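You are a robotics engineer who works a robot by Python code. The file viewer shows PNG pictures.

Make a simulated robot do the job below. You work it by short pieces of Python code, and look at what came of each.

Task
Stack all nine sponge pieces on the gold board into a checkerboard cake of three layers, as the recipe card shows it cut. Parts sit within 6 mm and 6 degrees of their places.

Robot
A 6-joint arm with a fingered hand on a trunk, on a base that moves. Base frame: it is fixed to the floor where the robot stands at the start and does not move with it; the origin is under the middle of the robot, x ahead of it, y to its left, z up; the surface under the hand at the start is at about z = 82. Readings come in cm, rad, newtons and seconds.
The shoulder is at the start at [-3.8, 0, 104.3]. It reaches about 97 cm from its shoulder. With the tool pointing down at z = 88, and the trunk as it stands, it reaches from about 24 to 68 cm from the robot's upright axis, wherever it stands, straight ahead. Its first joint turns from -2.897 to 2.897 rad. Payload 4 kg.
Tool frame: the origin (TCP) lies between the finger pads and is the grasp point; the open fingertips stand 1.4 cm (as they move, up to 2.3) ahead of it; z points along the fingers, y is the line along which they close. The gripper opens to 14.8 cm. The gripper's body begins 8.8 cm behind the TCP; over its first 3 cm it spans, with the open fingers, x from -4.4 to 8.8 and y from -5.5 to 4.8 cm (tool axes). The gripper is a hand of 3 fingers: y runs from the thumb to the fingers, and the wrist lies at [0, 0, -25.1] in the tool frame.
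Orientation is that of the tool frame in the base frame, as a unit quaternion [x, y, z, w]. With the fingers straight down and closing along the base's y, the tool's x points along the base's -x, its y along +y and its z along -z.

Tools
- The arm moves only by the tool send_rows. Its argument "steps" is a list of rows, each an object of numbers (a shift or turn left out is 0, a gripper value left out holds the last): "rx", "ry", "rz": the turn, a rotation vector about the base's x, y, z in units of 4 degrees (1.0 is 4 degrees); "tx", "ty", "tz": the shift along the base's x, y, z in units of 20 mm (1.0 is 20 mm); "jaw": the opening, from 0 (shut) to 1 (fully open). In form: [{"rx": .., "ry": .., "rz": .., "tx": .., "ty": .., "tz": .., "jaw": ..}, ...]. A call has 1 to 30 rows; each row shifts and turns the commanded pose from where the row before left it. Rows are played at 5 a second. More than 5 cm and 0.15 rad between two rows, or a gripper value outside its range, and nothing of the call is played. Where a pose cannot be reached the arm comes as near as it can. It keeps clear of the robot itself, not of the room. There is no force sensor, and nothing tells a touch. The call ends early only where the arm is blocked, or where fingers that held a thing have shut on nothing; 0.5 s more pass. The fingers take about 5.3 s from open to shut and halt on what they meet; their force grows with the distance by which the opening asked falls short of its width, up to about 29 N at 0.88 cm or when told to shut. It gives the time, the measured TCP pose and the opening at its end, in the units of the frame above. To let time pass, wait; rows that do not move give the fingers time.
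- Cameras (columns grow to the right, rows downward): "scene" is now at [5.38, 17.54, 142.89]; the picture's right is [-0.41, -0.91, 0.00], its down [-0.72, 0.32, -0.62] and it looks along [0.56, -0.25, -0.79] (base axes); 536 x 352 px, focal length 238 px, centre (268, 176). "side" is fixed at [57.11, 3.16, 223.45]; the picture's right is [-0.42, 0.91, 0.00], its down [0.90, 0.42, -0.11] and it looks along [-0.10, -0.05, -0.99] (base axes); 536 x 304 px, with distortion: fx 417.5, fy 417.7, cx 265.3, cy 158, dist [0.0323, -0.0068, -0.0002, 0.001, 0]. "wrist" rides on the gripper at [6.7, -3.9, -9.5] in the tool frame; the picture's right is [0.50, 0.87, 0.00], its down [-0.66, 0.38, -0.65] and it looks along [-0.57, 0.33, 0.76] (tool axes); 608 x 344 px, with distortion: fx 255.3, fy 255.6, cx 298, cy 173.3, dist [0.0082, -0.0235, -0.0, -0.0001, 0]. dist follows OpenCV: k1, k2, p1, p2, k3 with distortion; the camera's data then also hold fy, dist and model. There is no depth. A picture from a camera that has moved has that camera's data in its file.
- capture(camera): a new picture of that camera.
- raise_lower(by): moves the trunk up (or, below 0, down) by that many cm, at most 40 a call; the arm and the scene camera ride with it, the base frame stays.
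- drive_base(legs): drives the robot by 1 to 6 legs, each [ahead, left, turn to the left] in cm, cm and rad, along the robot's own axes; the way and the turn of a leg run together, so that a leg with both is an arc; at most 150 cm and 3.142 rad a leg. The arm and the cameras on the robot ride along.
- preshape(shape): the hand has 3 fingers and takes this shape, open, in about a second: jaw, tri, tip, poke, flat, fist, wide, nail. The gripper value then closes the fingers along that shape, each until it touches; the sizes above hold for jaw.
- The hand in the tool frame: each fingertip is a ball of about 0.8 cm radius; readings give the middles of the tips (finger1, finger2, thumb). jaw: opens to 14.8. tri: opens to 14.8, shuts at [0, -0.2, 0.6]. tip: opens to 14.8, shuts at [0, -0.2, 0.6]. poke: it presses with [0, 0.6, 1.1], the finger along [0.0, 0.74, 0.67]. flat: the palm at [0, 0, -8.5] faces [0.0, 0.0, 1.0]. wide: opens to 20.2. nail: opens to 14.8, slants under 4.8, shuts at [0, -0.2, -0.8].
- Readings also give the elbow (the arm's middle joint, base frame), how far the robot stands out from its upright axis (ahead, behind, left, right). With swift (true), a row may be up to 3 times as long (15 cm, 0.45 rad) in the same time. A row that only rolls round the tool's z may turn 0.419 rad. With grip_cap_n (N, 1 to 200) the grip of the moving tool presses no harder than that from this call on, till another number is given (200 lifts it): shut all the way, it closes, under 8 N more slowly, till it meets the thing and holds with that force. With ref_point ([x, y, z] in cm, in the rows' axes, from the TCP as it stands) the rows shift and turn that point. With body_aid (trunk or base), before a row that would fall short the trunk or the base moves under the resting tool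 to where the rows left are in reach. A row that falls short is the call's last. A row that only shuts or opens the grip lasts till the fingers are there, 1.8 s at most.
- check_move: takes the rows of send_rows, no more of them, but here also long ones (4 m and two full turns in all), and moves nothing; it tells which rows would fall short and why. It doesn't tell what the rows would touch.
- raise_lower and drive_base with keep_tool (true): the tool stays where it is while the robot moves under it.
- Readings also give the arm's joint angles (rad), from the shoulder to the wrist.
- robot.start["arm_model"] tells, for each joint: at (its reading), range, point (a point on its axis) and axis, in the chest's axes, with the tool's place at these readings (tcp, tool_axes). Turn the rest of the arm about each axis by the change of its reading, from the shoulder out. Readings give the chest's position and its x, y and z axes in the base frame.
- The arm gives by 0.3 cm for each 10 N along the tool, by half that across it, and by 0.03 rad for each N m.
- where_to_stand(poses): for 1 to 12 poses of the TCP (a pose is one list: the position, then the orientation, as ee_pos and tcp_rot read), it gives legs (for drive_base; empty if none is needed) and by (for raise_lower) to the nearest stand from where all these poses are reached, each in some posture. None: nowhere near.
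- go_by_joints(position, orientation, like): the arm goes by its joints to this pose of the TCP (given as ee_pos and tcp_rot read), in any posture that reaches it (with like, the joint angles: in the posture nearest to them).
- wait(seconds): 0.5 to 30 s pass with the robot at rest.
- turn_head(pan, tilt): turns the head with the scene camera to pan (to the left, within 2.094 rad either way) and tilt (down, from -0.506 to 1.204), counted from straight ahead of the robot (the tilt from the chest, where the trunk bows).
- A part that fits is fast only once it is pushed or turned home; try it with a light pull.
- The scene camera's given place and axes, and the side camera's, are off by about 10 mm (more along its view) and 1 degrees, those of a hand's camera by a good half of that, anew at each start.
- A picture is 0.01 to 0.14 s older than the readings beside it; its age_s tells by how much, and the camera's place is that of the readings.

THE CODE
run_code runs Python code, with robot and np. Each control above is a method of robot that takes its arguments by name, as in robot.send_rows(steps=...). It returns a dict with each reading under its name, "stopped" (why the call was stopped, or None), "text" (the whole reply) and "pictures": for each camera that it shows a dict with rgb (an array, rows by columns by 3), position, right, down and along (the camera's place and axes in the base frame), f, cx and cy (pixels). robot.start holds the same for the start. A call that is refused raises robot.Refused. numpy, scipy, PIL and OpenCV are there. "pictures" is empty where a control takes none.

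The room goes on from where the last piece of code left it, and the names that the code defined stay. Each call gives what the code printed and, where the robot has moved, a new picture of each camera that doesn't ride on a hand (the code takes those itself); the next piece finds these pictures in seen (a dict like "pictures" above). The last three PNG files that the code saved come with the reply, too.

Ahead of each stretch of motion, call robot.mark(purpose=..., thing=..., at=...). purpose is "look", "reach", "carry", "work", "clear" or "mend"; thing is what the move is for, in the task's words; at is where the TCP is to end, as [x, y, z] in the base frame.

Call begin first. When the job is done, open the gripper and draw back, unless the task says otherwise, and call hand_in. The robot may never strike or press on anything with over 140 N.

Request:
begin()

```text
The code runs in /workdir/runs/start0.
t: 0.0
ee_pos: [38.15, 10.95, 106.89]
tcp_rot: [0.0, 1.0, 0.0, -0.001]
grip_width: 14.79
shape: jaw
fingertips: [[7.14, 4.05, 0.68], [-7.11, 4.13, 0.58], [-0.01, -8.18, 0.58]]
joint angles: [-0.295, -0.017, 0.0, 1.777, -0.056, 1.21, -1.262]
elbow: [6.15, 0.95, 140.52]
trunk travel left (down, up): [-19.4, 12.3]
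robot x, y, heading: [0.28, -0.05, 0.001]
stands out: [46.4, 31.0, 35.5, 26.0]
chest position: [-6.69, 0.0, 104.79]
chest axes: [[0.9835, 0.0, -0.181], [0.0, 1.0, 0.0], [0.181, 0.0, 0.9835]]
head pan, tilt: [-0.422, 0.904]
at 0 s; pictures: scene, side
```

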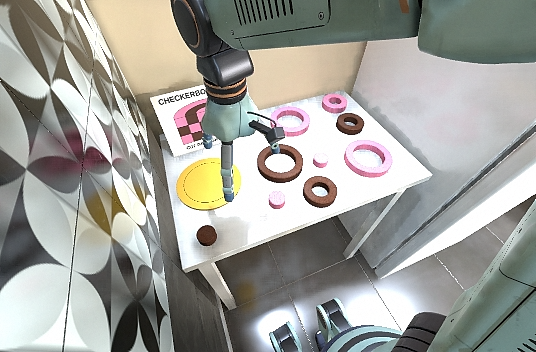

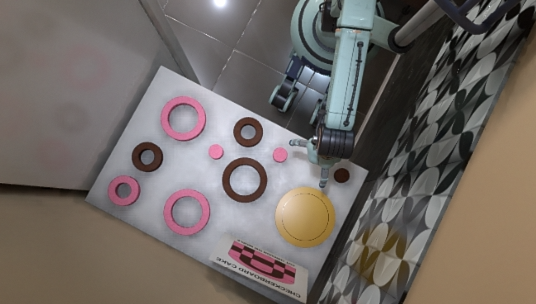

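```python
from PIL import Image
import cv2, json
print(robot.start.keys())
print(robot.start['text'])
print(robot.start['arm_model'])
def save(p,name,s=2,crop=None):
    im=Image.fromarray(p['rgb'] if isinstance(p,dict) else p)
    if crop: im=im.crop(crop)
    im=im.resize((int(im.width*s),int(im.height*s)),Image.LANCZOS); im.save(name)
P={}
for c in ['scene','side','wrist']:
    r=robot.capture(camera=c); P[c]=r['pictures'][c]
    print({k:v for k,v in P[c].items() if k!='rgb'})
    save(P[c],c+'.png',3)
```

```text
dict_keys(['stopped', 'text', 't', 'ee_pos', 'tcp_rot', 'grip_width', 'shape', 'fingertips', 'joint angles', 'elbow', 'trunk travel left (down, up)', 'robot x, y, heading', 'stands out', 'chest position', 'chest axes', 'head pan, tilt', 'pictures', 'arm_model'])
t: 0.0
ee_pos: [38.15, 10.95, 106.89]
tcp_rot: [0.0, 1.0, 0.0, -0.001]
grip_width: 14.79
shape: jaw
fingertips: [[7.14, 4.05, 0.68], [-7.11, 4.13, 0.58], [-0.01, -8.18, 0.58]]
joint angles: [-0.295, -0.017, 0.0, 1.777, -0.056, 1.21, -1.262]
elbow: [6.15, 0.95, 140.52]
trunk travel left (down, up): [-19.4, 12.3]
robot x, y, heading: [0.28, -0.05, 0.001]
stands out: [46.4, 31.0, 35.5, 26.0]
chest position: [-6.69, 0.0, 104.79]
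chest axes: [[0.9835, 0.0, -0.181], [0.0, 1.0, 0.0], [0.181, 0.0, 0.9835]]
head pan, tilt: [-0.422, 0.904]
{'at': [-0.29444, -0.01745, 0.0, 1.77605, -0.0562, 1.20916, -1.26117], 'range': [[-2.86234, 2.86234], [-1.46608, 2.05949], [0.0, 0.0], [0.03491, 2.56563], [-2.86234, 2.86234], [-2.00713, 2.00713], [-3.00197, 3.00197]], 'point': [[3.0, 0.0, -16.75], [3.0, 0.0, 0.0], [2.81, -0.06, 11.23], [6.01, 0.91, 37.5], [17.09, 4.27, 39.17], [39.18, 10.97, 34.78], [40.45, 10.97, 27.9]], 'axis': [[0.0, 0.0, -1.0], [-0.2901, 0.957, 0.0], [0.0, 0.0, 0.0], [-0.2901, 0.957, 0.0], [0.9402, 0.285, -0.1867], [-0.2997, 0.9524, -0.0552], [0.1811, 0.0, -0.9835]], 'slides': [False, False, False, False, False, False, False], 'tcp': [43.72, 10.97, 10.13], 'tool_axes': [[-0.9835, -0.0001, -0.1811], [-0.0001, 1.0, -0.0001], [0.1811, 0.0, -0.9835]]}
{'position': array([  5.38,  17.54, 142.89]), 'right': array([-0.4098, -0.9122,  0.    ]), 'down': array([-0.7168,  0.322 , -0.6185]), 'along': array([ 0.5642, -0.2535, -0.7858]), 'f': 237.7, 'cx': 268.0, 'cy': 176.0, 'age_s': 0.028}
{'position': array([ 57.11,   3.16, 223.45]), 'right': array([-0.4247,  0.9054,  0.    ]), 'down': array([ 0.8999,  0.4221, -0.1096]), 'along': array([-0.0993, -0.0466, -0.994 ]), 'f': 417.5, 'cx': 265.3, 'cy': 158.0, 'fy': 417.7, 'dist': array([ 0.0323, -0.0068, -0.0002,  0.001 ,  0.    ]), 'model': 'radial', 'age_s': 0.037}
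{'position': array([ 31.23,   7.06, 116.29]), 'right': array([-0.4999,  0.8661,  0.0009]), 'down': array([0.6561, 0.3779, 0.6532]), 'along': array([ 0.5654,  0.3271, -0.7572]), 'f': 255.3, 'cx': 298.0, 'cy': 173.3, 'fy': 255.6, 'dist': array([ 0.0082, -0.0235, -0.    , -0.0001,  0.    ]), 'model': 'radial', 'age_s': 0.028}
at 0 s; pictures: scene.png, side.png, wrist.png
```

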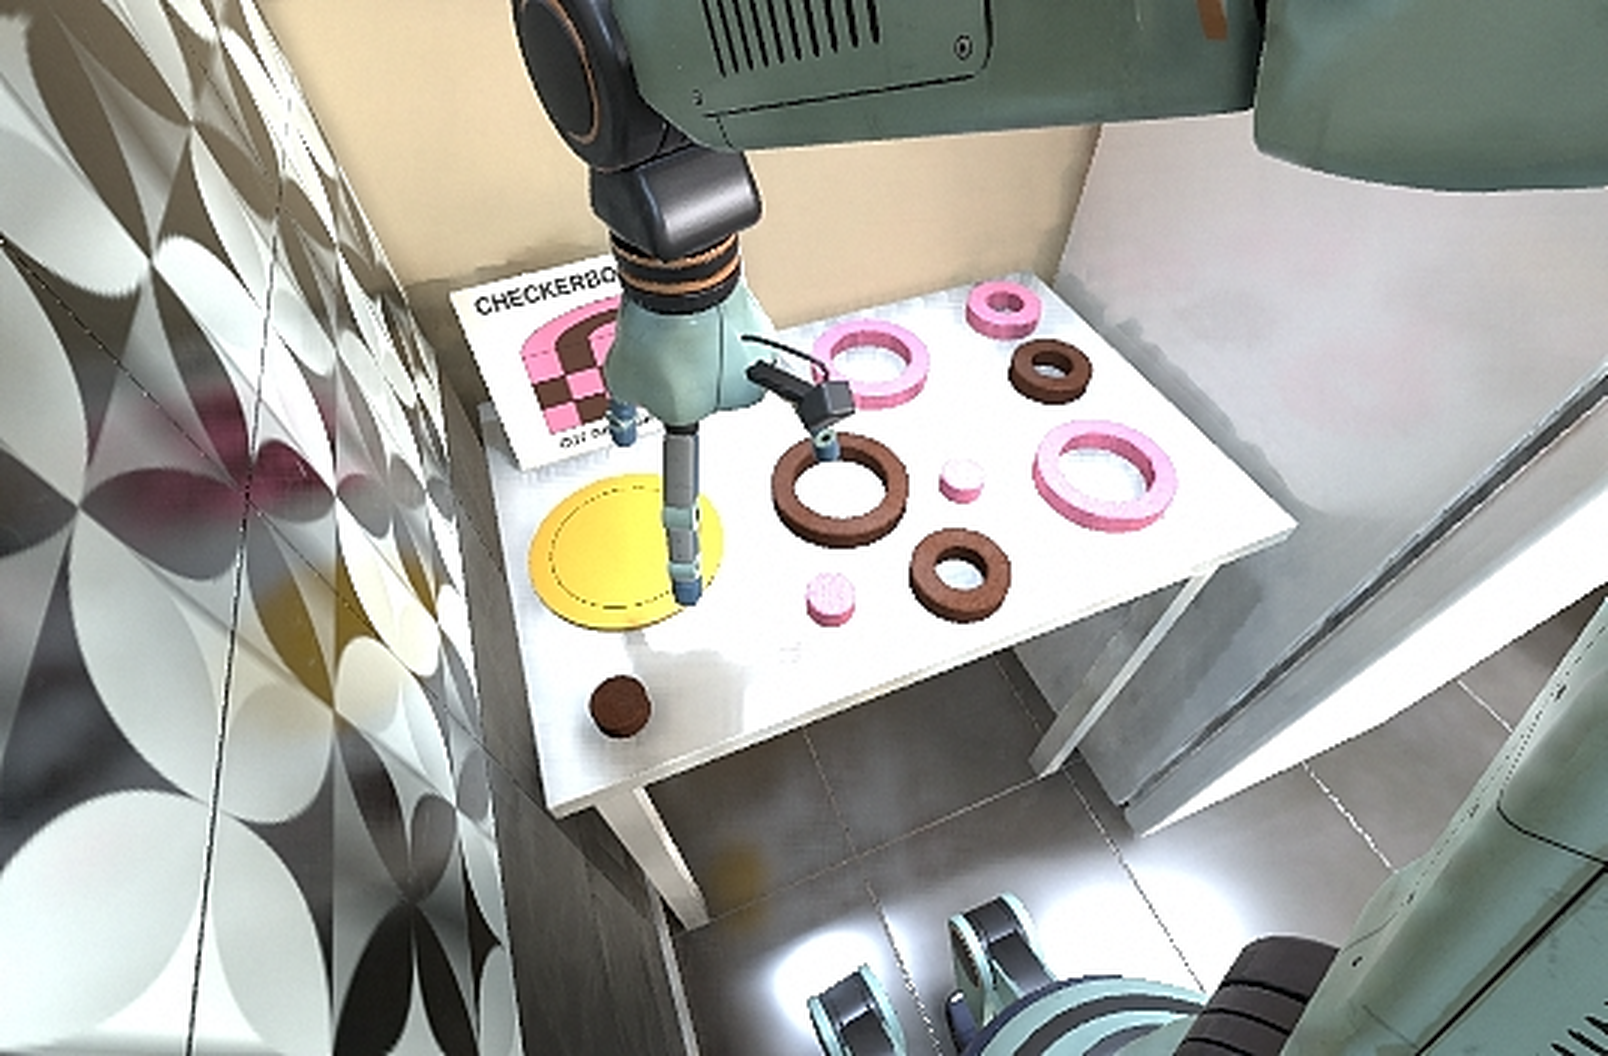

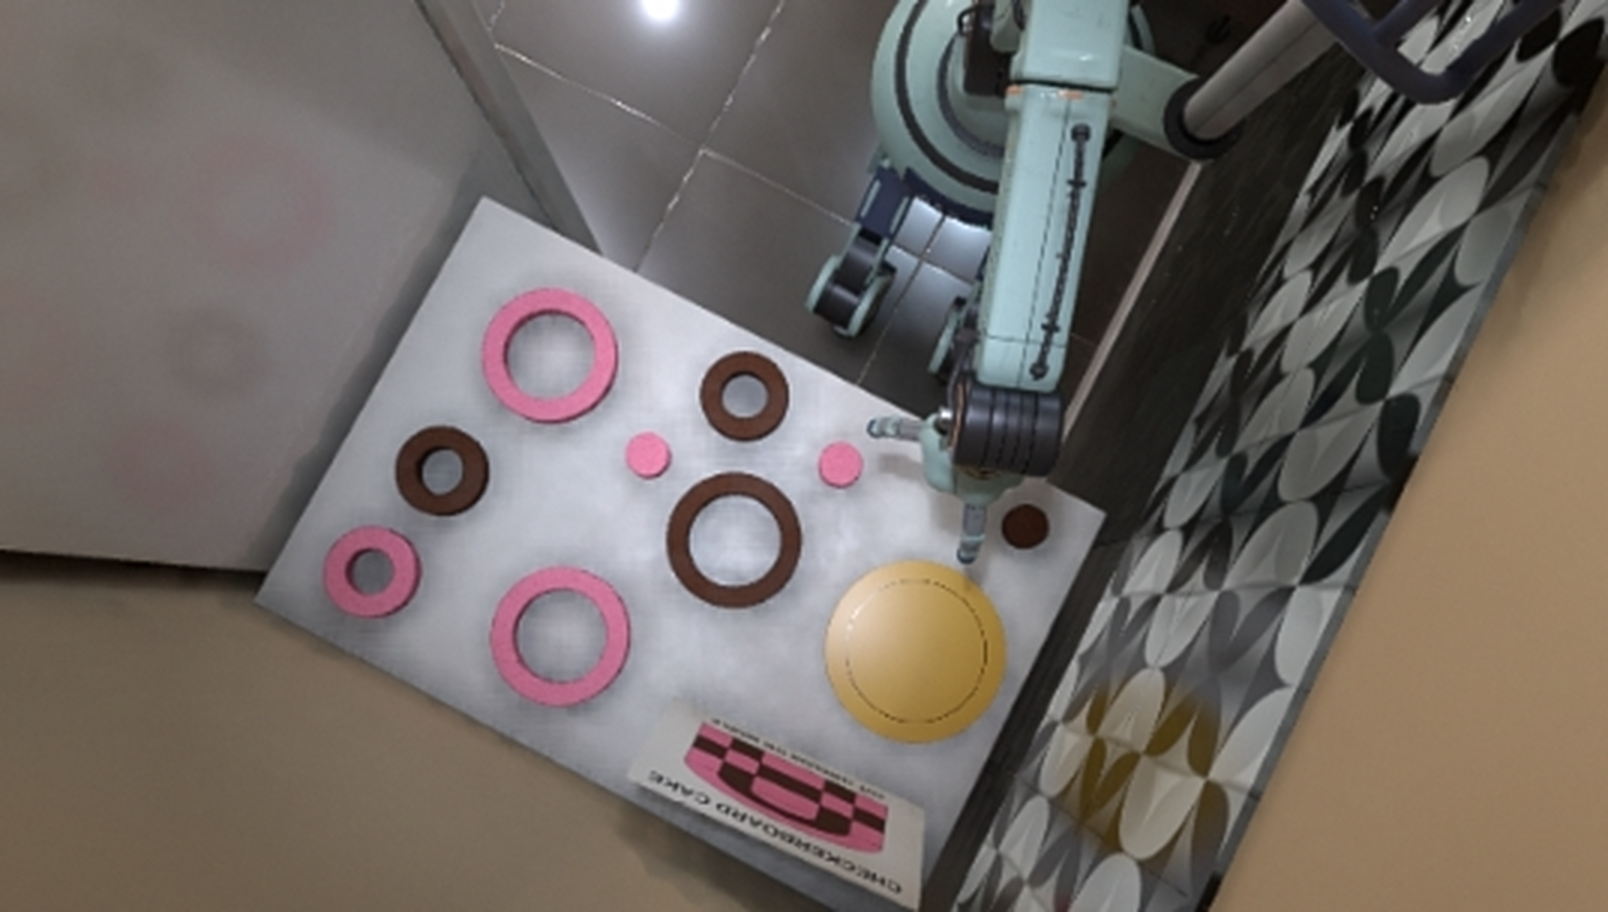

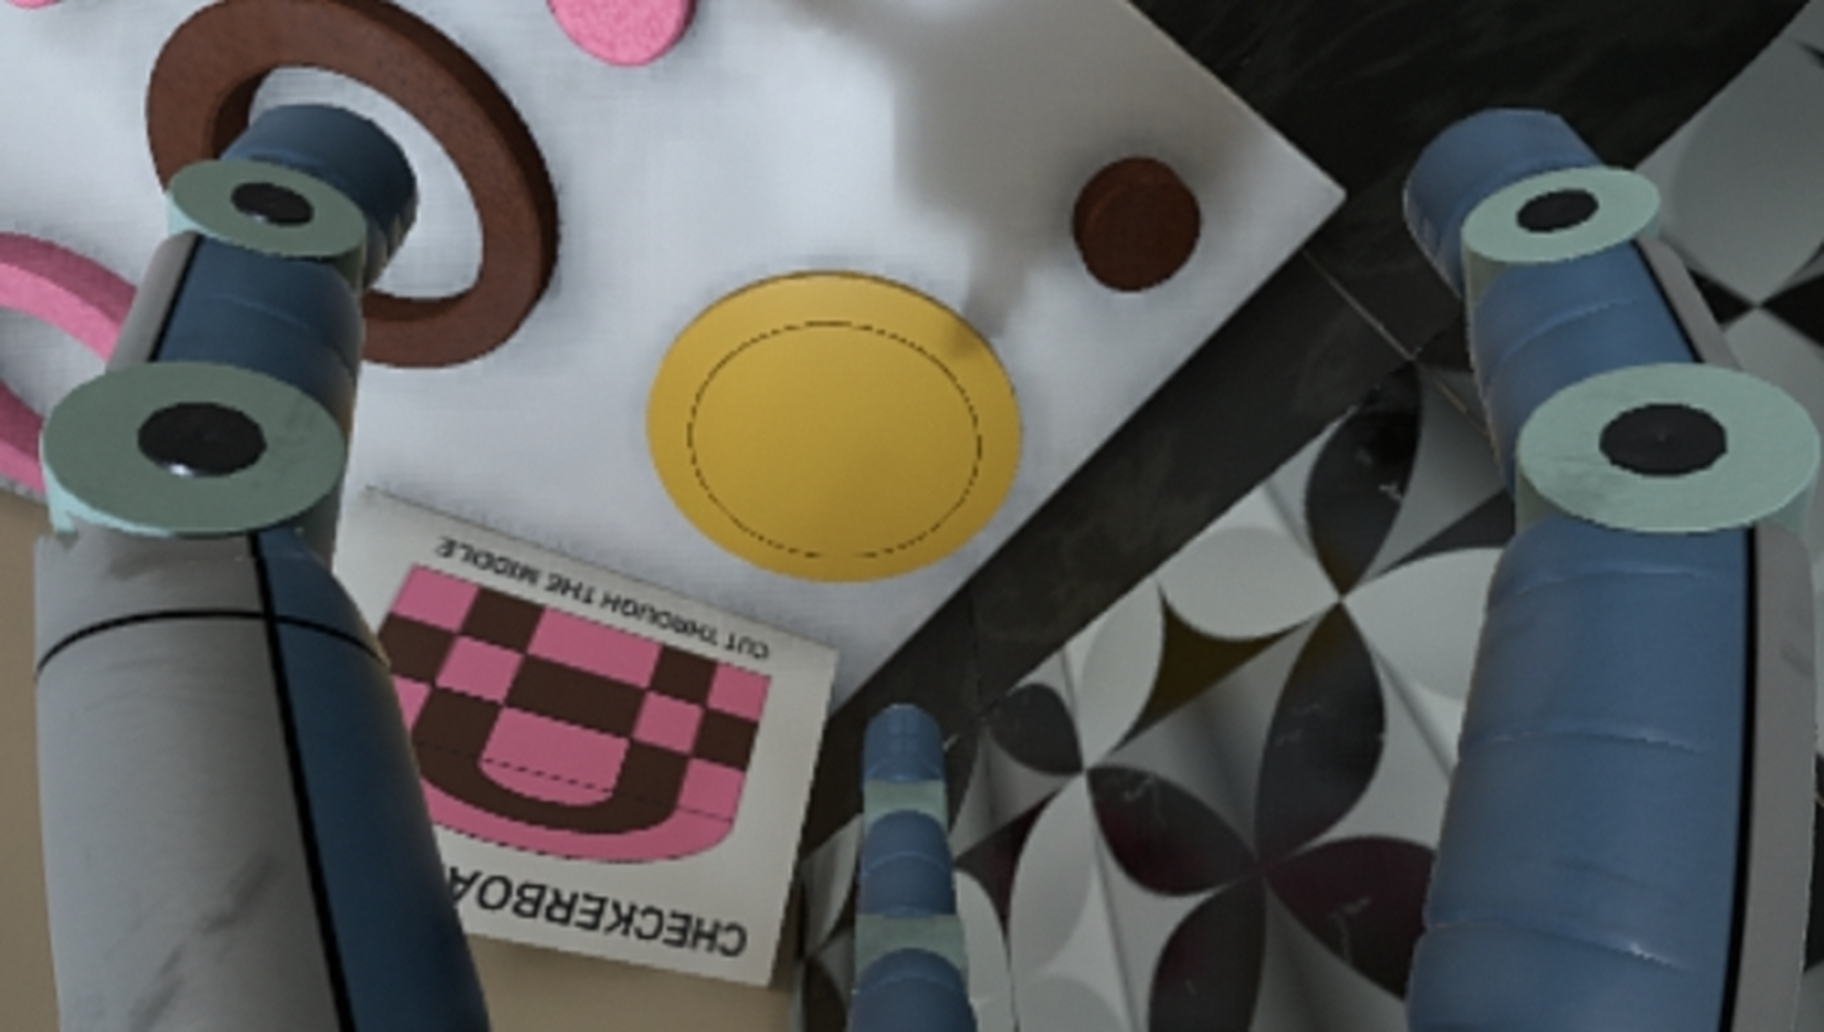

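```python
from scipy.spatial.transform import Rotation as Rot
from scipy.optimize import least_squares
from scipy import ndimage as ndi
def camK(p):
    K=np.array([[p['f'],0,p['cx']],[0,p.get('fy',p['f']),p['cy']],[0,0,1.]])
    d=np.array(p.get('dist',np.zeros(5)),float)
    return K,d
def camR(p):
    R=np.array([p['right'],p['down'],p['along']],float)
    u,s,vt=np.linalg.svd(R); return u@vt
def proj(p,X):
    X=np.atleast_2d(X).astype(float); K,d=camK(p)
    c=(X-p['position'])@camR(p).T
    x=c[:,0]/c[:,2]; y=c[:,1]/c[:,2]; r2=x*x+y*y
    k=1+d[0]*r2+d[1]*r2*r2+d[4]*r2**3
    xd=x*k+2*d[2]*x*y+d[3]*(r2+2*x*x); yd=y*k+d[2]*(r2+2*y*y)+2*d[3]*x*y
    return np.c_[K[0,0]*xd+K[0,2],K[1,1]*yd+K[1,2]]
def ray(p,uv):
    K,d=camK(p); uv=np.atleast_2d(uv).astype(float)
    n=cv2.undistortPoints(uv[:,None,:],K,d)[:,0,:]
    return np.c_[n,np.ones(len(n))]@camR(p)
def back(p,uv,z):
    r=ray(p,uv); t=(z-p['position'][2])/r[:,2]
    return p['position']+r*t[:,None]
def avg(cam,n=8):
    ims=[]
    for i in range(n):
        r=robot.capture(camera=cam); p=r['pictures'][cam]; ims.append(p['rgb'].astype(float))
    p=dict(p); p['std']=np.std(ims,0).mean(); p['rgbf']=np.mean(ims,0); p['rgb']=np.clip(p['rgbf']+.5,0,255).astype(np.uint8)
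    p['ee']=r.get('ee_pos'); p['q']=r.get('tcp_rot'); p['tips']=r.get('fingertips')
    return p
r=robot.capture(camera='side'); print(r['text'])
A={c:avg(c,4) for c in ['scene','side','wrist']}
print([A[c]['std'] for c in A])
sd={'PL1':(550,355),'BM1':(744,396),'PC1':(840,465),'PC2':(647,455),'BM2':(441,470),'PM':(371,572),'PL2':(559,637),'BL':(734,540),'BC':(1025,526),'board':(915,651)}
for k,v in sd.items():
    print(k,back(A['side'],np.array(v)/3,84.5 if k!='board' else 82.4).round(1))
for v in [(485,197),(1105,513),(254,602)]:
    print(back(A['side'],np.array(v)/3,82).round(1))
for v in [(1297,521),(553,808),(1030,272)]:
    print(back(A['scene'],np.array(v)/3,82).round(1))
print(back(A['wrist'],np.array([1345,193])/3,82).round(1))
print(back(A['wrist'],np.array([834,450])/3,82.4).round(1))
```

```text
taken
[np.float64(0.940509603168529), np.float64(0.6308318398734208), np.float64(4.4863698374692795)]
PL1 [[ 42.8 -34.2  84.5]]
BM1 [[ 37.7 -12.4  84.5]]
PC1 [[40.2  0.7 84.5]]
PC2 [[ 48.4 -19.3  84.5]]
BM2 [[ 59.6 -39.4  84.5]]
PM [[ 73.  -41.2  84.5]]
PL2 [[ 70.6 -19.3  84.5]]
BL [[52.8 -6.4 84.5]]
BC [[37.7 22.1 84.5]]
board [[55.3 17.  82.4]]
[[ 29.  -49.9  82. ]]
[[32.2 30.  82. ]]
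[[ 81.8 -52.2  82. ]]
[[ 27.9 -51.8  82. ]]
[[30.7 29.  82. ]]
[[ 80.1 -53.5  82. ]]
[[30.9 29.5 82. ]]
[[53.8 16.4 82.4]]
at 0 s; pictures: none, as the robot has not moved
```

```python
A['wrist']=avg('wrist',16)
save(A['side'],'a.png',6,(80,60,380,270))
save(A['scene'],'b.png',6,(160,80,440,260))
save(A['wrist'],'c.png',4,(0,0,460,220))
```

```text
at 0 s; pictures: a.png, b.png, c.png
```

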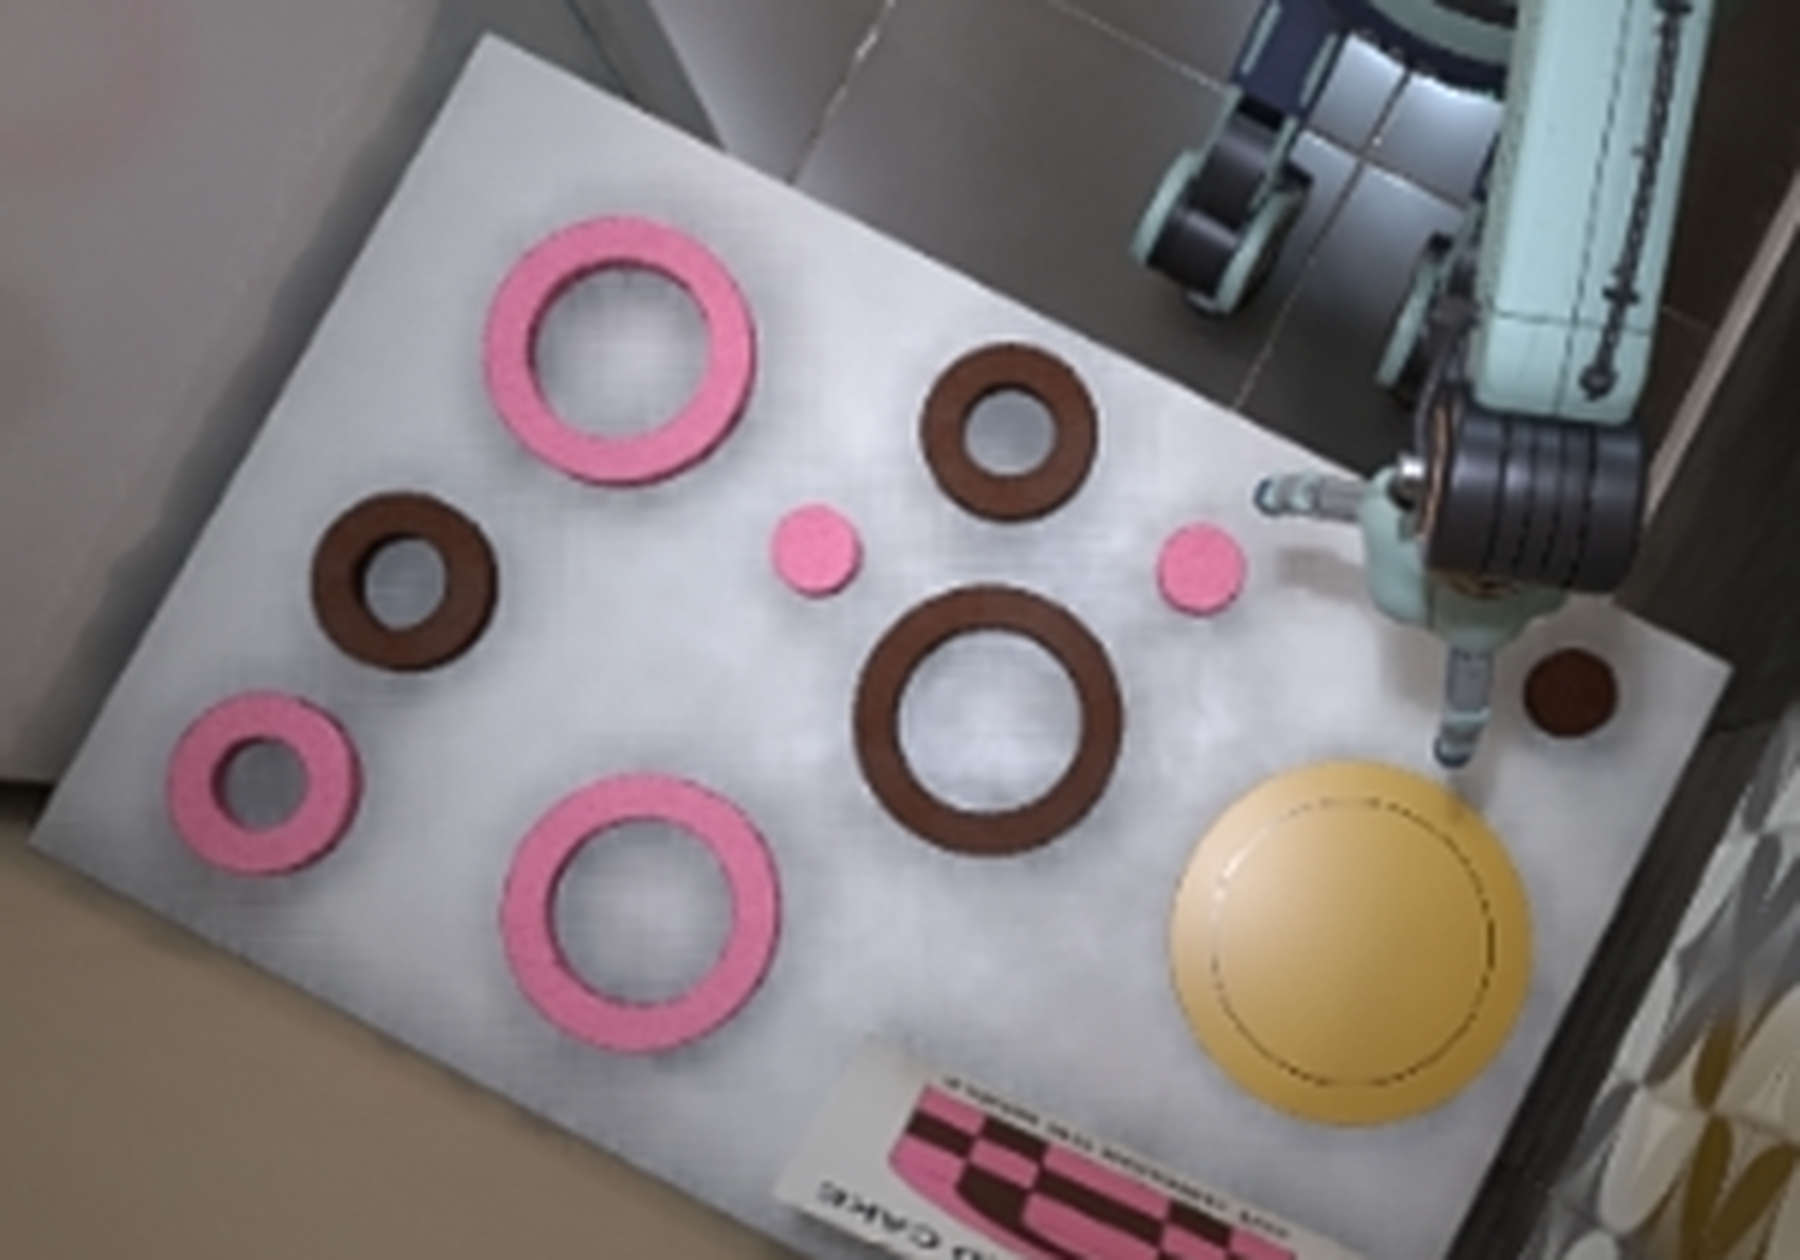

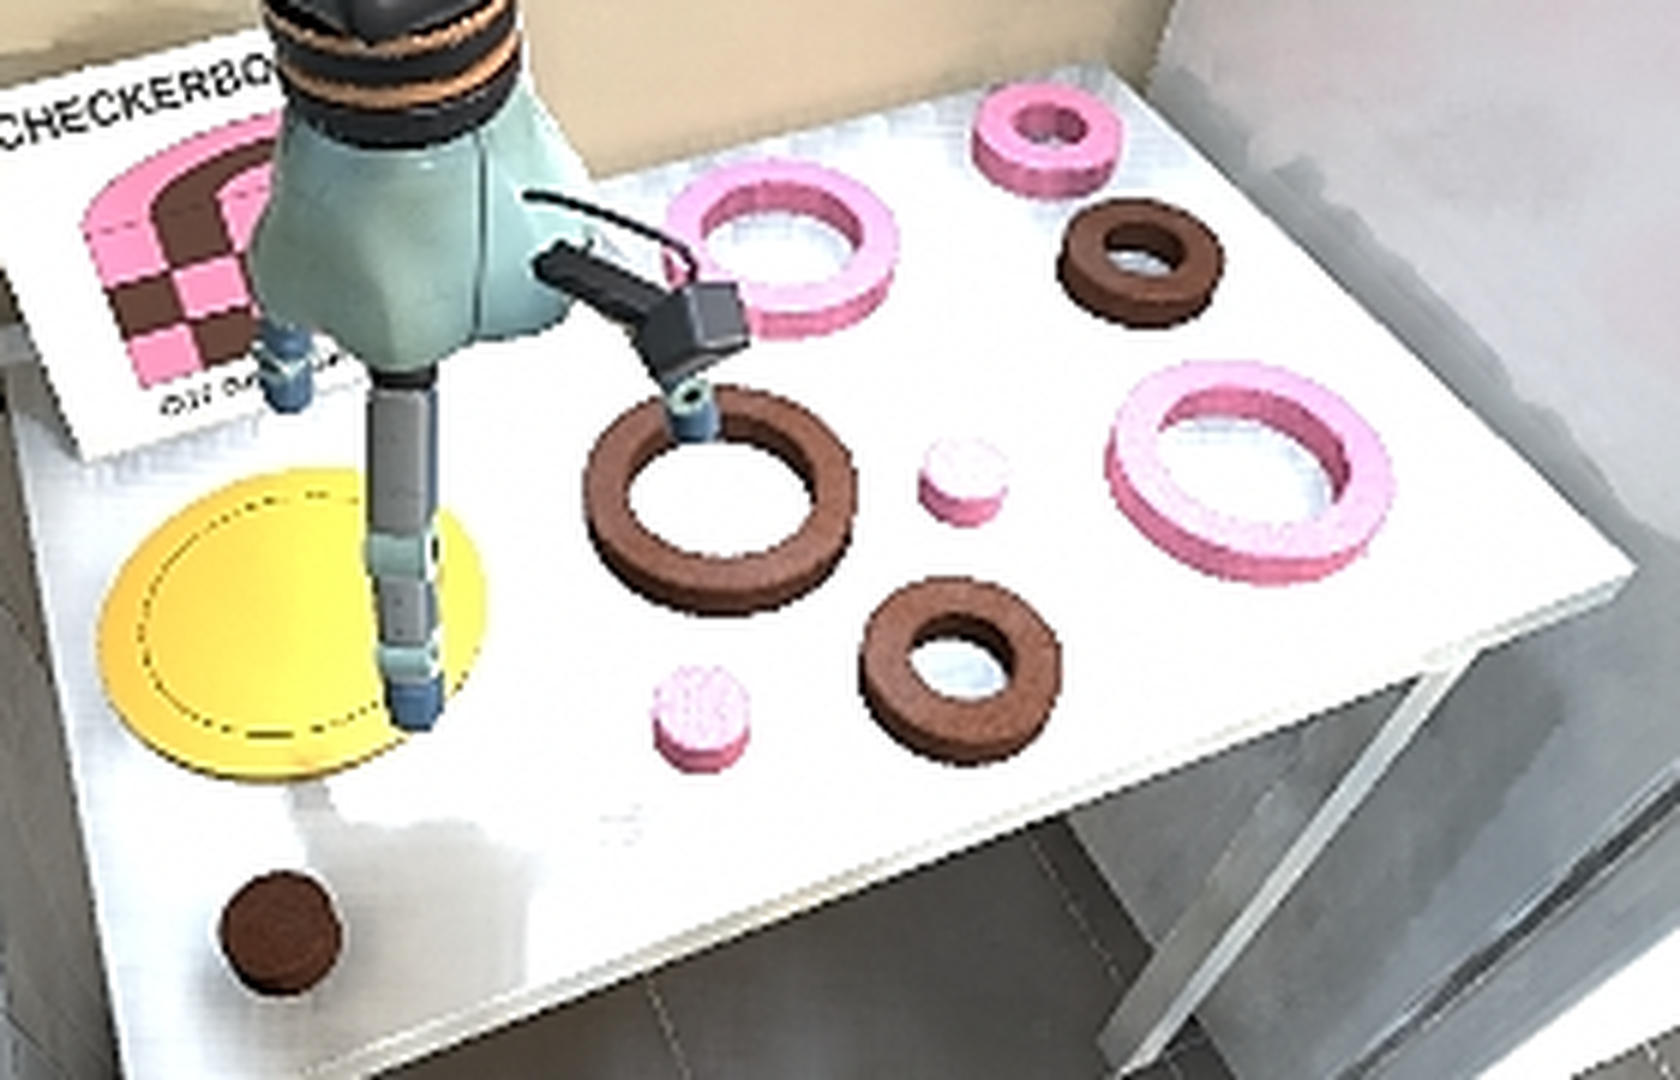

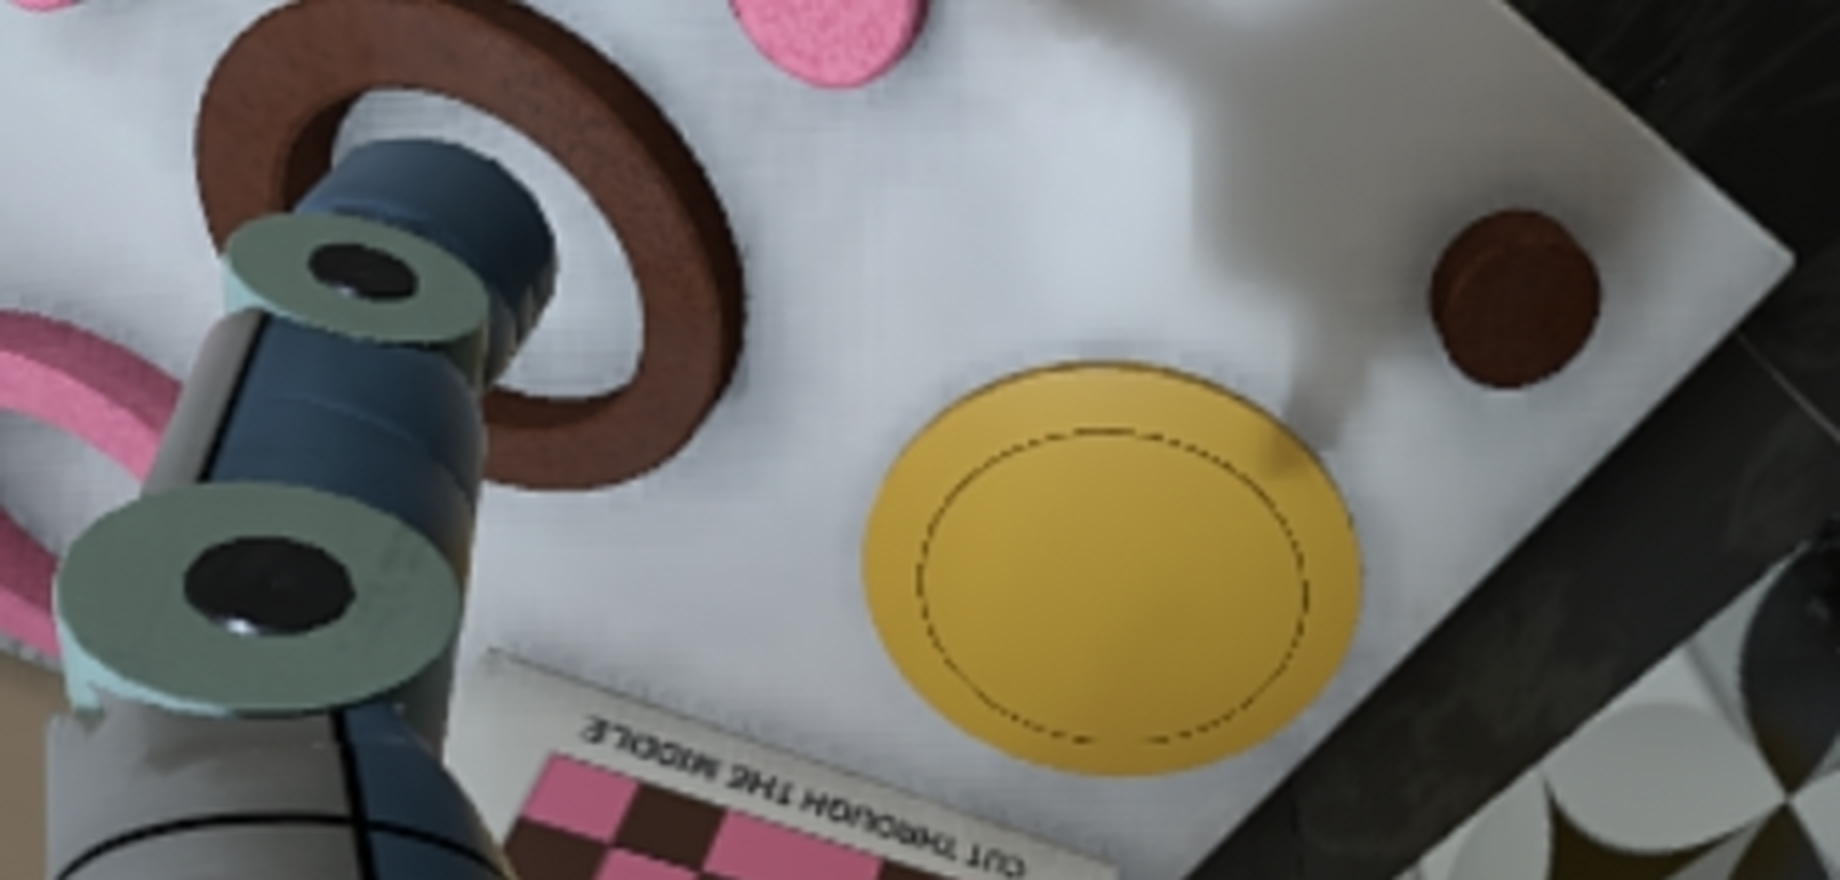

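```python
lib=r'''
def classify(c):
    c=np.asarray(c,float); R,G,B=c[...,0],c[...,1],c[...,2]
    out=np.zeros(R.shape,int)  # 0 other,1 pink,2 brown,3 gold,4 table
    mx=c.max(-1); mn=c.min(-1)
    out[(mx-mn<0.16*mx)&(mx>70)&(G-R<0.09*mx)&(G-B<0.09*mx)]=4
    out[(R-G>0.10*R)&(B>G+0.03*R)&(R>60)]=1
    out[(R>1.22*G)&(B<=G+0.03*R)&(B>0.25*G)&(R<200)&(G-B<0.9*(R-G)+2)]=2
    out[(R>G*0.97)&(G-B>0.14*R)&(G-B>1.0*(R-G))&(R>60)]=3
    return out
def samp(img,uv):
    sh=uv.shape[:-1]; uv=uv.reshape(-1,2)-PIXOFF
    return np.stack([ndi.map_coordinates(img[...,k],[uv[:,1],uv[:,0]],order=1,mode='nearest') for k in range(3)],-1).reshape(sh+(3,))
def raydist(pos,r,c,z0,z1,inner):
    a=pos[:2]+r[:,:2]*((z0-pos[2])/r[:,2])[:,None]-c
    b=pos[:2]+r[:,:2]*((z1-pos[2])/r[:,2])[:,None]-c
    if inner: return np.maximum(np.linalg.norm(a,axis=1),np.linalg.norm(b,axis=1))
    d=b-a; t=np.clip(-(a*d).sum(1)/((d*d).sum(1)+1e-12),0,1)
    return np.linalg.norm(a+d*t[:,None],axis=1)
def silh(p,c,R,z0,z1,inner,n=90):
    th=np.linspace(0,2*np.pi,n,endpoint=False); nn=np.c_[np.cos(th),np.sin(th)]
    xy=c+R*nn; facing=((p['position'][:2]-xy)*nn).sum(1)>0
    if inner: facing=~facing
    X=np.c_[xy,np.where(facing,z0,z1)]
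    cc=(X-p['position'])@camR(p).T
    ok=(cc[:,2]>0.5)&(np.hypot(cc[:,0],cc[:,1])<1.5*cc[:,2])
    r=X-p['position']
    ok&=np.abs(raydist(p['position'],r,c,z0,z1,inner)-R)<1e-3
    X=X[ok]; nn=nn[ok]
    if len(X)==0: return np.zeros((0,2)),np.zeros((0,2)),np.zeros(0)
    uv=proj(p,X); t=proj(p,X+0.01*np.c_[-nn[:,1],nn[:,0],0*nn[:,0]])-uv
    o=(proj(p,X+0.01*np.c_[nn,0*nn[:,0]])-uv)*(-1 if inner else 1)
    N=np.c_[t[:,1],-t[:,0]]; N/=np.linalg.norm(N,axis=1)[:,None]
    s=(N*o).sum(1); N*=np.sign(s)[:,None]
    H,W=p['rgb'].shape[:2]; ok=(uv[:,0]>4)&(uv[:,0]<W-4)&(uv[:,1]>4)&(uv[:,1]<H-4)
    return uv[ok],N[ok],np.abs(s[ok])*100
def edges(p,uv,N,sc,cin,couts,rng=6,w=2.25):
    img=p['rgbf']; st=0.25
    s=np.arange(-rng-w-1,rng+w+1+1e-6,st); k=int(round(w/st))
    prof=samp(img,uv[:,None,:]+N[:,None,:]*s[None,:,None]); cl=classify(prof)
    out=[];osc=[]
    for i in range(len(uv)):
        idx=np.arange(k+4,len(s)-k-4)
        good=(cl[i,idx-k]==cin)&np.isin(cl[i,idx+k],couts)
        if not good.any(): continue
        g=np.linalg.norm(prof[i,idx+3]-prof[i,idx-3],axis=1)
        j=np.argmax(g*good)
        if g[j]<0.85*g[max(0,j-6):j+7].max(): continue
        j=idx[j]
        a,b=prof[i,j-k],prof[i,j+k]; d=b-a
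        if np.linalg.norm(d)<25: continue
        f=(prof[i,j-k:j+k+1]-a)@d/(d@d)
        m=np.where((f[:-1]<0.5)&(f[1:]>=0.5))[0]
        if len(m)!=1: continue
        m=m[0]; e=s[j-k+m]+st*(0.5-f[m])/(f[m+1]-f[m])
        out.append(uv[i]+N[i]*e); osc.append(sc[i])
    return np.array(out).reshape(-1,2),np.array(osc)
def corr(p,d):
    # d: shift (cm) and turn (rad) in the camera's own axes
    q=dict(p); R=camR(p); q['position']=np.array(p['position'])+d[:3]@R
    R2=Rot.from_rotvec(d[3:]).as_matrix().T@R
    q['right'],q['down'],q['along']=R2; return q
def undist(p,uv):
    K,d=camK(p); n=cv2.undistortPointsIter(np.asarray(uv,float)[:,None,:],K,d,None,None,(3,50,1e-9))[:,0,:]
    return np.c_[n,np.ones(len(n))]
def overlay(p,name,s,pts=[],pts2=[],crop=None):
    im=cv2.resize(p['rgb'],None,fx=s,fy=s,interpolation=cv2.INTER_CUBIC)
    for L,col in ((pts,(0,255,0)),(pts2,(255,0,0))):
        for a in L:
            for u in a: cv2.circle(im,(int((u[0]-PIXOFF+.5)*s),int((u[1]-PIXOFF+.5)*s)),1,col,-1)
    if crop: im=im[crop[1]*s:crop[3]*s,crop[0]*s:crop[2]*s]
    Image.fromarray(im).save(name)
'''
exec(lib); PIXOFF=0.5
if not hasattr(cv2,'undistortPointsIter'):
    def undist(p,uv):
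        K,d=camK(p); uv=np.asarray(uv,float); xd=(uv[:,0]-K[0,2])/K[0,0]; yd=(uv[:,1]-K[1,2])/K[1,1]; x=xd.copy(); y=yd.copy()
        for _ in range(40):
            r2=x*x+y*y; k=1+d[0]*r2+d[1]*r2*r2+d[4]*r2**3
            x,y=(xd-2*d[2]*x*y-d[3]*(r2+2*x*x))/k,(yd-d[2]*(r2+2*y*y)-2*d[3]*x*y)/k
        return np.c_[x,y,np.ones(len(x))]
def ray(p,uv): return undist(p,np.atleast_2d(uv))@camR(p)
names=list(sd)
def kind(k): return 'B' if k=='board' else k[1]
def col(k): return 3 if k=='board' else (1 if k[0]=='P' else 2)
# state
S={'zt':82.,'h':2.5,'hb':0.4,'RoL':7.5,'RiL':5.15,'RoM':5.0,'RiM':2.65,'RoC':2.5,'RoB':10.2,'cam_scene':np.zeros(6),'cam_side':np.zeros(6),'cam_wrist':np.zeros(6),'b_scene':0.,'b_side':0.,'b_wrist':0.}
for k,v in sd.items(): S['xy_'+k]=back(A['side'],np.array(v)/3,83.2 if k!='board' else 82.4)[0,:2]-[1.4,0.7]
S['cam_side'][:3]=camR(A['side'])@np.array([-1.4,-0.7,0])
def zr(S,k,lvl=None):
    if k=='board': return S['zt'],S['zt']+S['hb']
    if lvl is None: return S['zt'],S['zt']+S['h']
    z=S['zt']+S['hb']+lvl*S['h']; return z,z+S['h']
def collect(S,views,rng):
    obs=[]
    for vi,(cam,p,ks) in enumerate(views):
        q=corr(p,S['cam_'+cam])
        for k in ks:
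            for inner in ([0,1] if kind(k) in 'LM' else [0]):
                R=S[('Ri' if inner else 'Ro')+kind(k)]
                uv,N,sc=silh(q,S['xy_'+k],R,*zr(S,k),inner,n=int(R*(10 if cam!='wrist' else 16)))
                if len(uv)==0: continue
                e,s=edges(q,uv,N,sc,col(k),[4],rng,w=2.25 if cam!='wrist' else 3)
                if len(e): obs.append((vi,k,inner,e,undist(p,e),s))
    return obs
def solve(S,views,obs,keys,extra=None,verbose=True):
    sizes=[np.size(S[k]) for k in keys]
    def un(x):
        T=dict(S); i=0
        for k,n in zip(keys,sizes): T[k]=x[i:i+n].copy() if n>1 else x[i]; i+=n
        return T
    def f(x,parts=False):
        T=un(x); qs=[corr(p,T['cam_'+cam]) for cam,p,ks in views]; Rs=[camR(q) for q in qs]; res=[]
        for vi,k,inner,e,n,s in obs:
            R=T[('Ri' if inner else 'Ro')+kind(k)]
            d=(raydist(qs[vi]['position'],n@Rs[vi],T['xy_'+k],*zr(T,k),inner)-R)*s
            res.append((d-T['b_'+views[vi][0]]*(-1 if inner else 1))/0.5)
        if parts: return res
        res=[np.sign(r)*np.sqrt(np.log1p(r*r)) for r in res]
        for cam,m in (('scene',1),('side',1),('wrist',.55)):
            res.append(T['cam_'+cam]/(m*np.array([.7,.7,1.2,.012,.012,.012]))); res.append([T['b_'+cam]/0.2])
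        res.append([(T['zt']-82)/0.4])
        if extra: res+=extra(T)
        return np.concatenate(res)
    x0=np.concatenate([np.atleast_1d(S[k]) for k in keys]).astype(float)
    o=least_squares(f,x0,x_scale='jac')
    sd_=np.sqrt(np.diag(np.linalg.pinv(o.jac.T@o.jac)))
    T=un(o.x); E=un(sd_)
    if verbose:
        for k in keys: print(k,np.round(T[k],3),'+-',np.round(E[k],3))
        parts=f(o.x,True)
        for vi in range(len(views)):
            rr=[r for r,ob in zip(parts,obs) if ob[0]==vi]
            if rr: rr=np.concatenate(rr)*0.5; print(vi,views[vi][0],len(rr),'mad px',np.median(abs(rr)).round(3))
    return T
views=[('scene',A['scene'],names),('side',A['side'],names),('wrist',A['wrist'],['board','BC','BL','PC1','PL2'])]
keys=list(S)
for it,rng in enumerate([6,4,2.5,2]):
    obs=collect(S,views,rng); S=solve(S,views,obs,keys if it else [k for k in keys if k[:2] in('xy','ca')],verbose=it==3)
for vi,(n,cr) in enumerate([('a.png',(160,80,440,260)),('b.png',(80,60,380,270)),('c.png',(0,0,420,220))]):
    cam,p,ks=views[vi]; q=corr(p,S['cam_'+cam])
    overlay(p,n,4,[silh(q,S['xy_'+k],S[('Ri' if i else 'Ro')+kind(k)],*zr(S,k),i)[0] for k in ks for i in ([0,1] if kind(k) in 'LM' else [0])],[o[3] for o in obs if o[0]==vi],cr)
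```

```text
zt 82.383 +- 0.349
h 2.484 +- 0.045
hb 0.568 +- 0.066
RoL 7.406 +- 0.062
RiL 5.084 +- 0.045
RoM 4.898 +- 0.045
RiM 2.566 +- 0.034
RoC 2.407 +- 0.026
RoB 9.941 +- 0.083
cam_scene [-0.922  0.068  1.072 -0.005 -0.    -0.002] +- [0.376 0.305 0.522 0.001 0.003 0.004]
cam_side [-4.040e-01 -2.730e-01  1.868e+00  7.000e-03  8.000e-03 -1.000e-03] +- [0.496 0.532 0.995 0.004 0.004 0.005]
cam_wrist [-0.008 -0.156 -0.112 -0.009  0.007  0.003] +- [0.326 0.301 0.382 0.002 0.004 0.004]
b_scene -0.065 +- 0.059
b_side 0.015 +- 0.056
b_wrist -0.021 +- 0.142
xy_PL1 [ 41.28  -33.751] +- [0.442 0.493]
xy_BM1 [ 36.259 -12.154] +- [0.394 0.38 ]
xy_PC1 [38.747  0.708] +- [0.381 0.346]
xy_PC2 [ 46.803 -18.992] +- [0.419 0.418]
xy_BM2 [ 58.027 -38.757] +- [0.492 0.541]
xy_PM [ 70.998 -40.565] +- [0.551 0.574]
xy_PL2 [ 68.52 -18.91] +- [0.494 0.451]
xy_BL [51.227 -6.304] +- [0.409 0.374]
xy_BC [36.274 22.088] +- [0.382 0.358]
xy_board [53.656 16.803] +- [0.41  0.366]
0 scene 593 mad px 0.133
1 side 728 mad px 0.118
2 wrist 373 mad px 0.113
at 0 s; pictures: a.png, b.png, c.png
```

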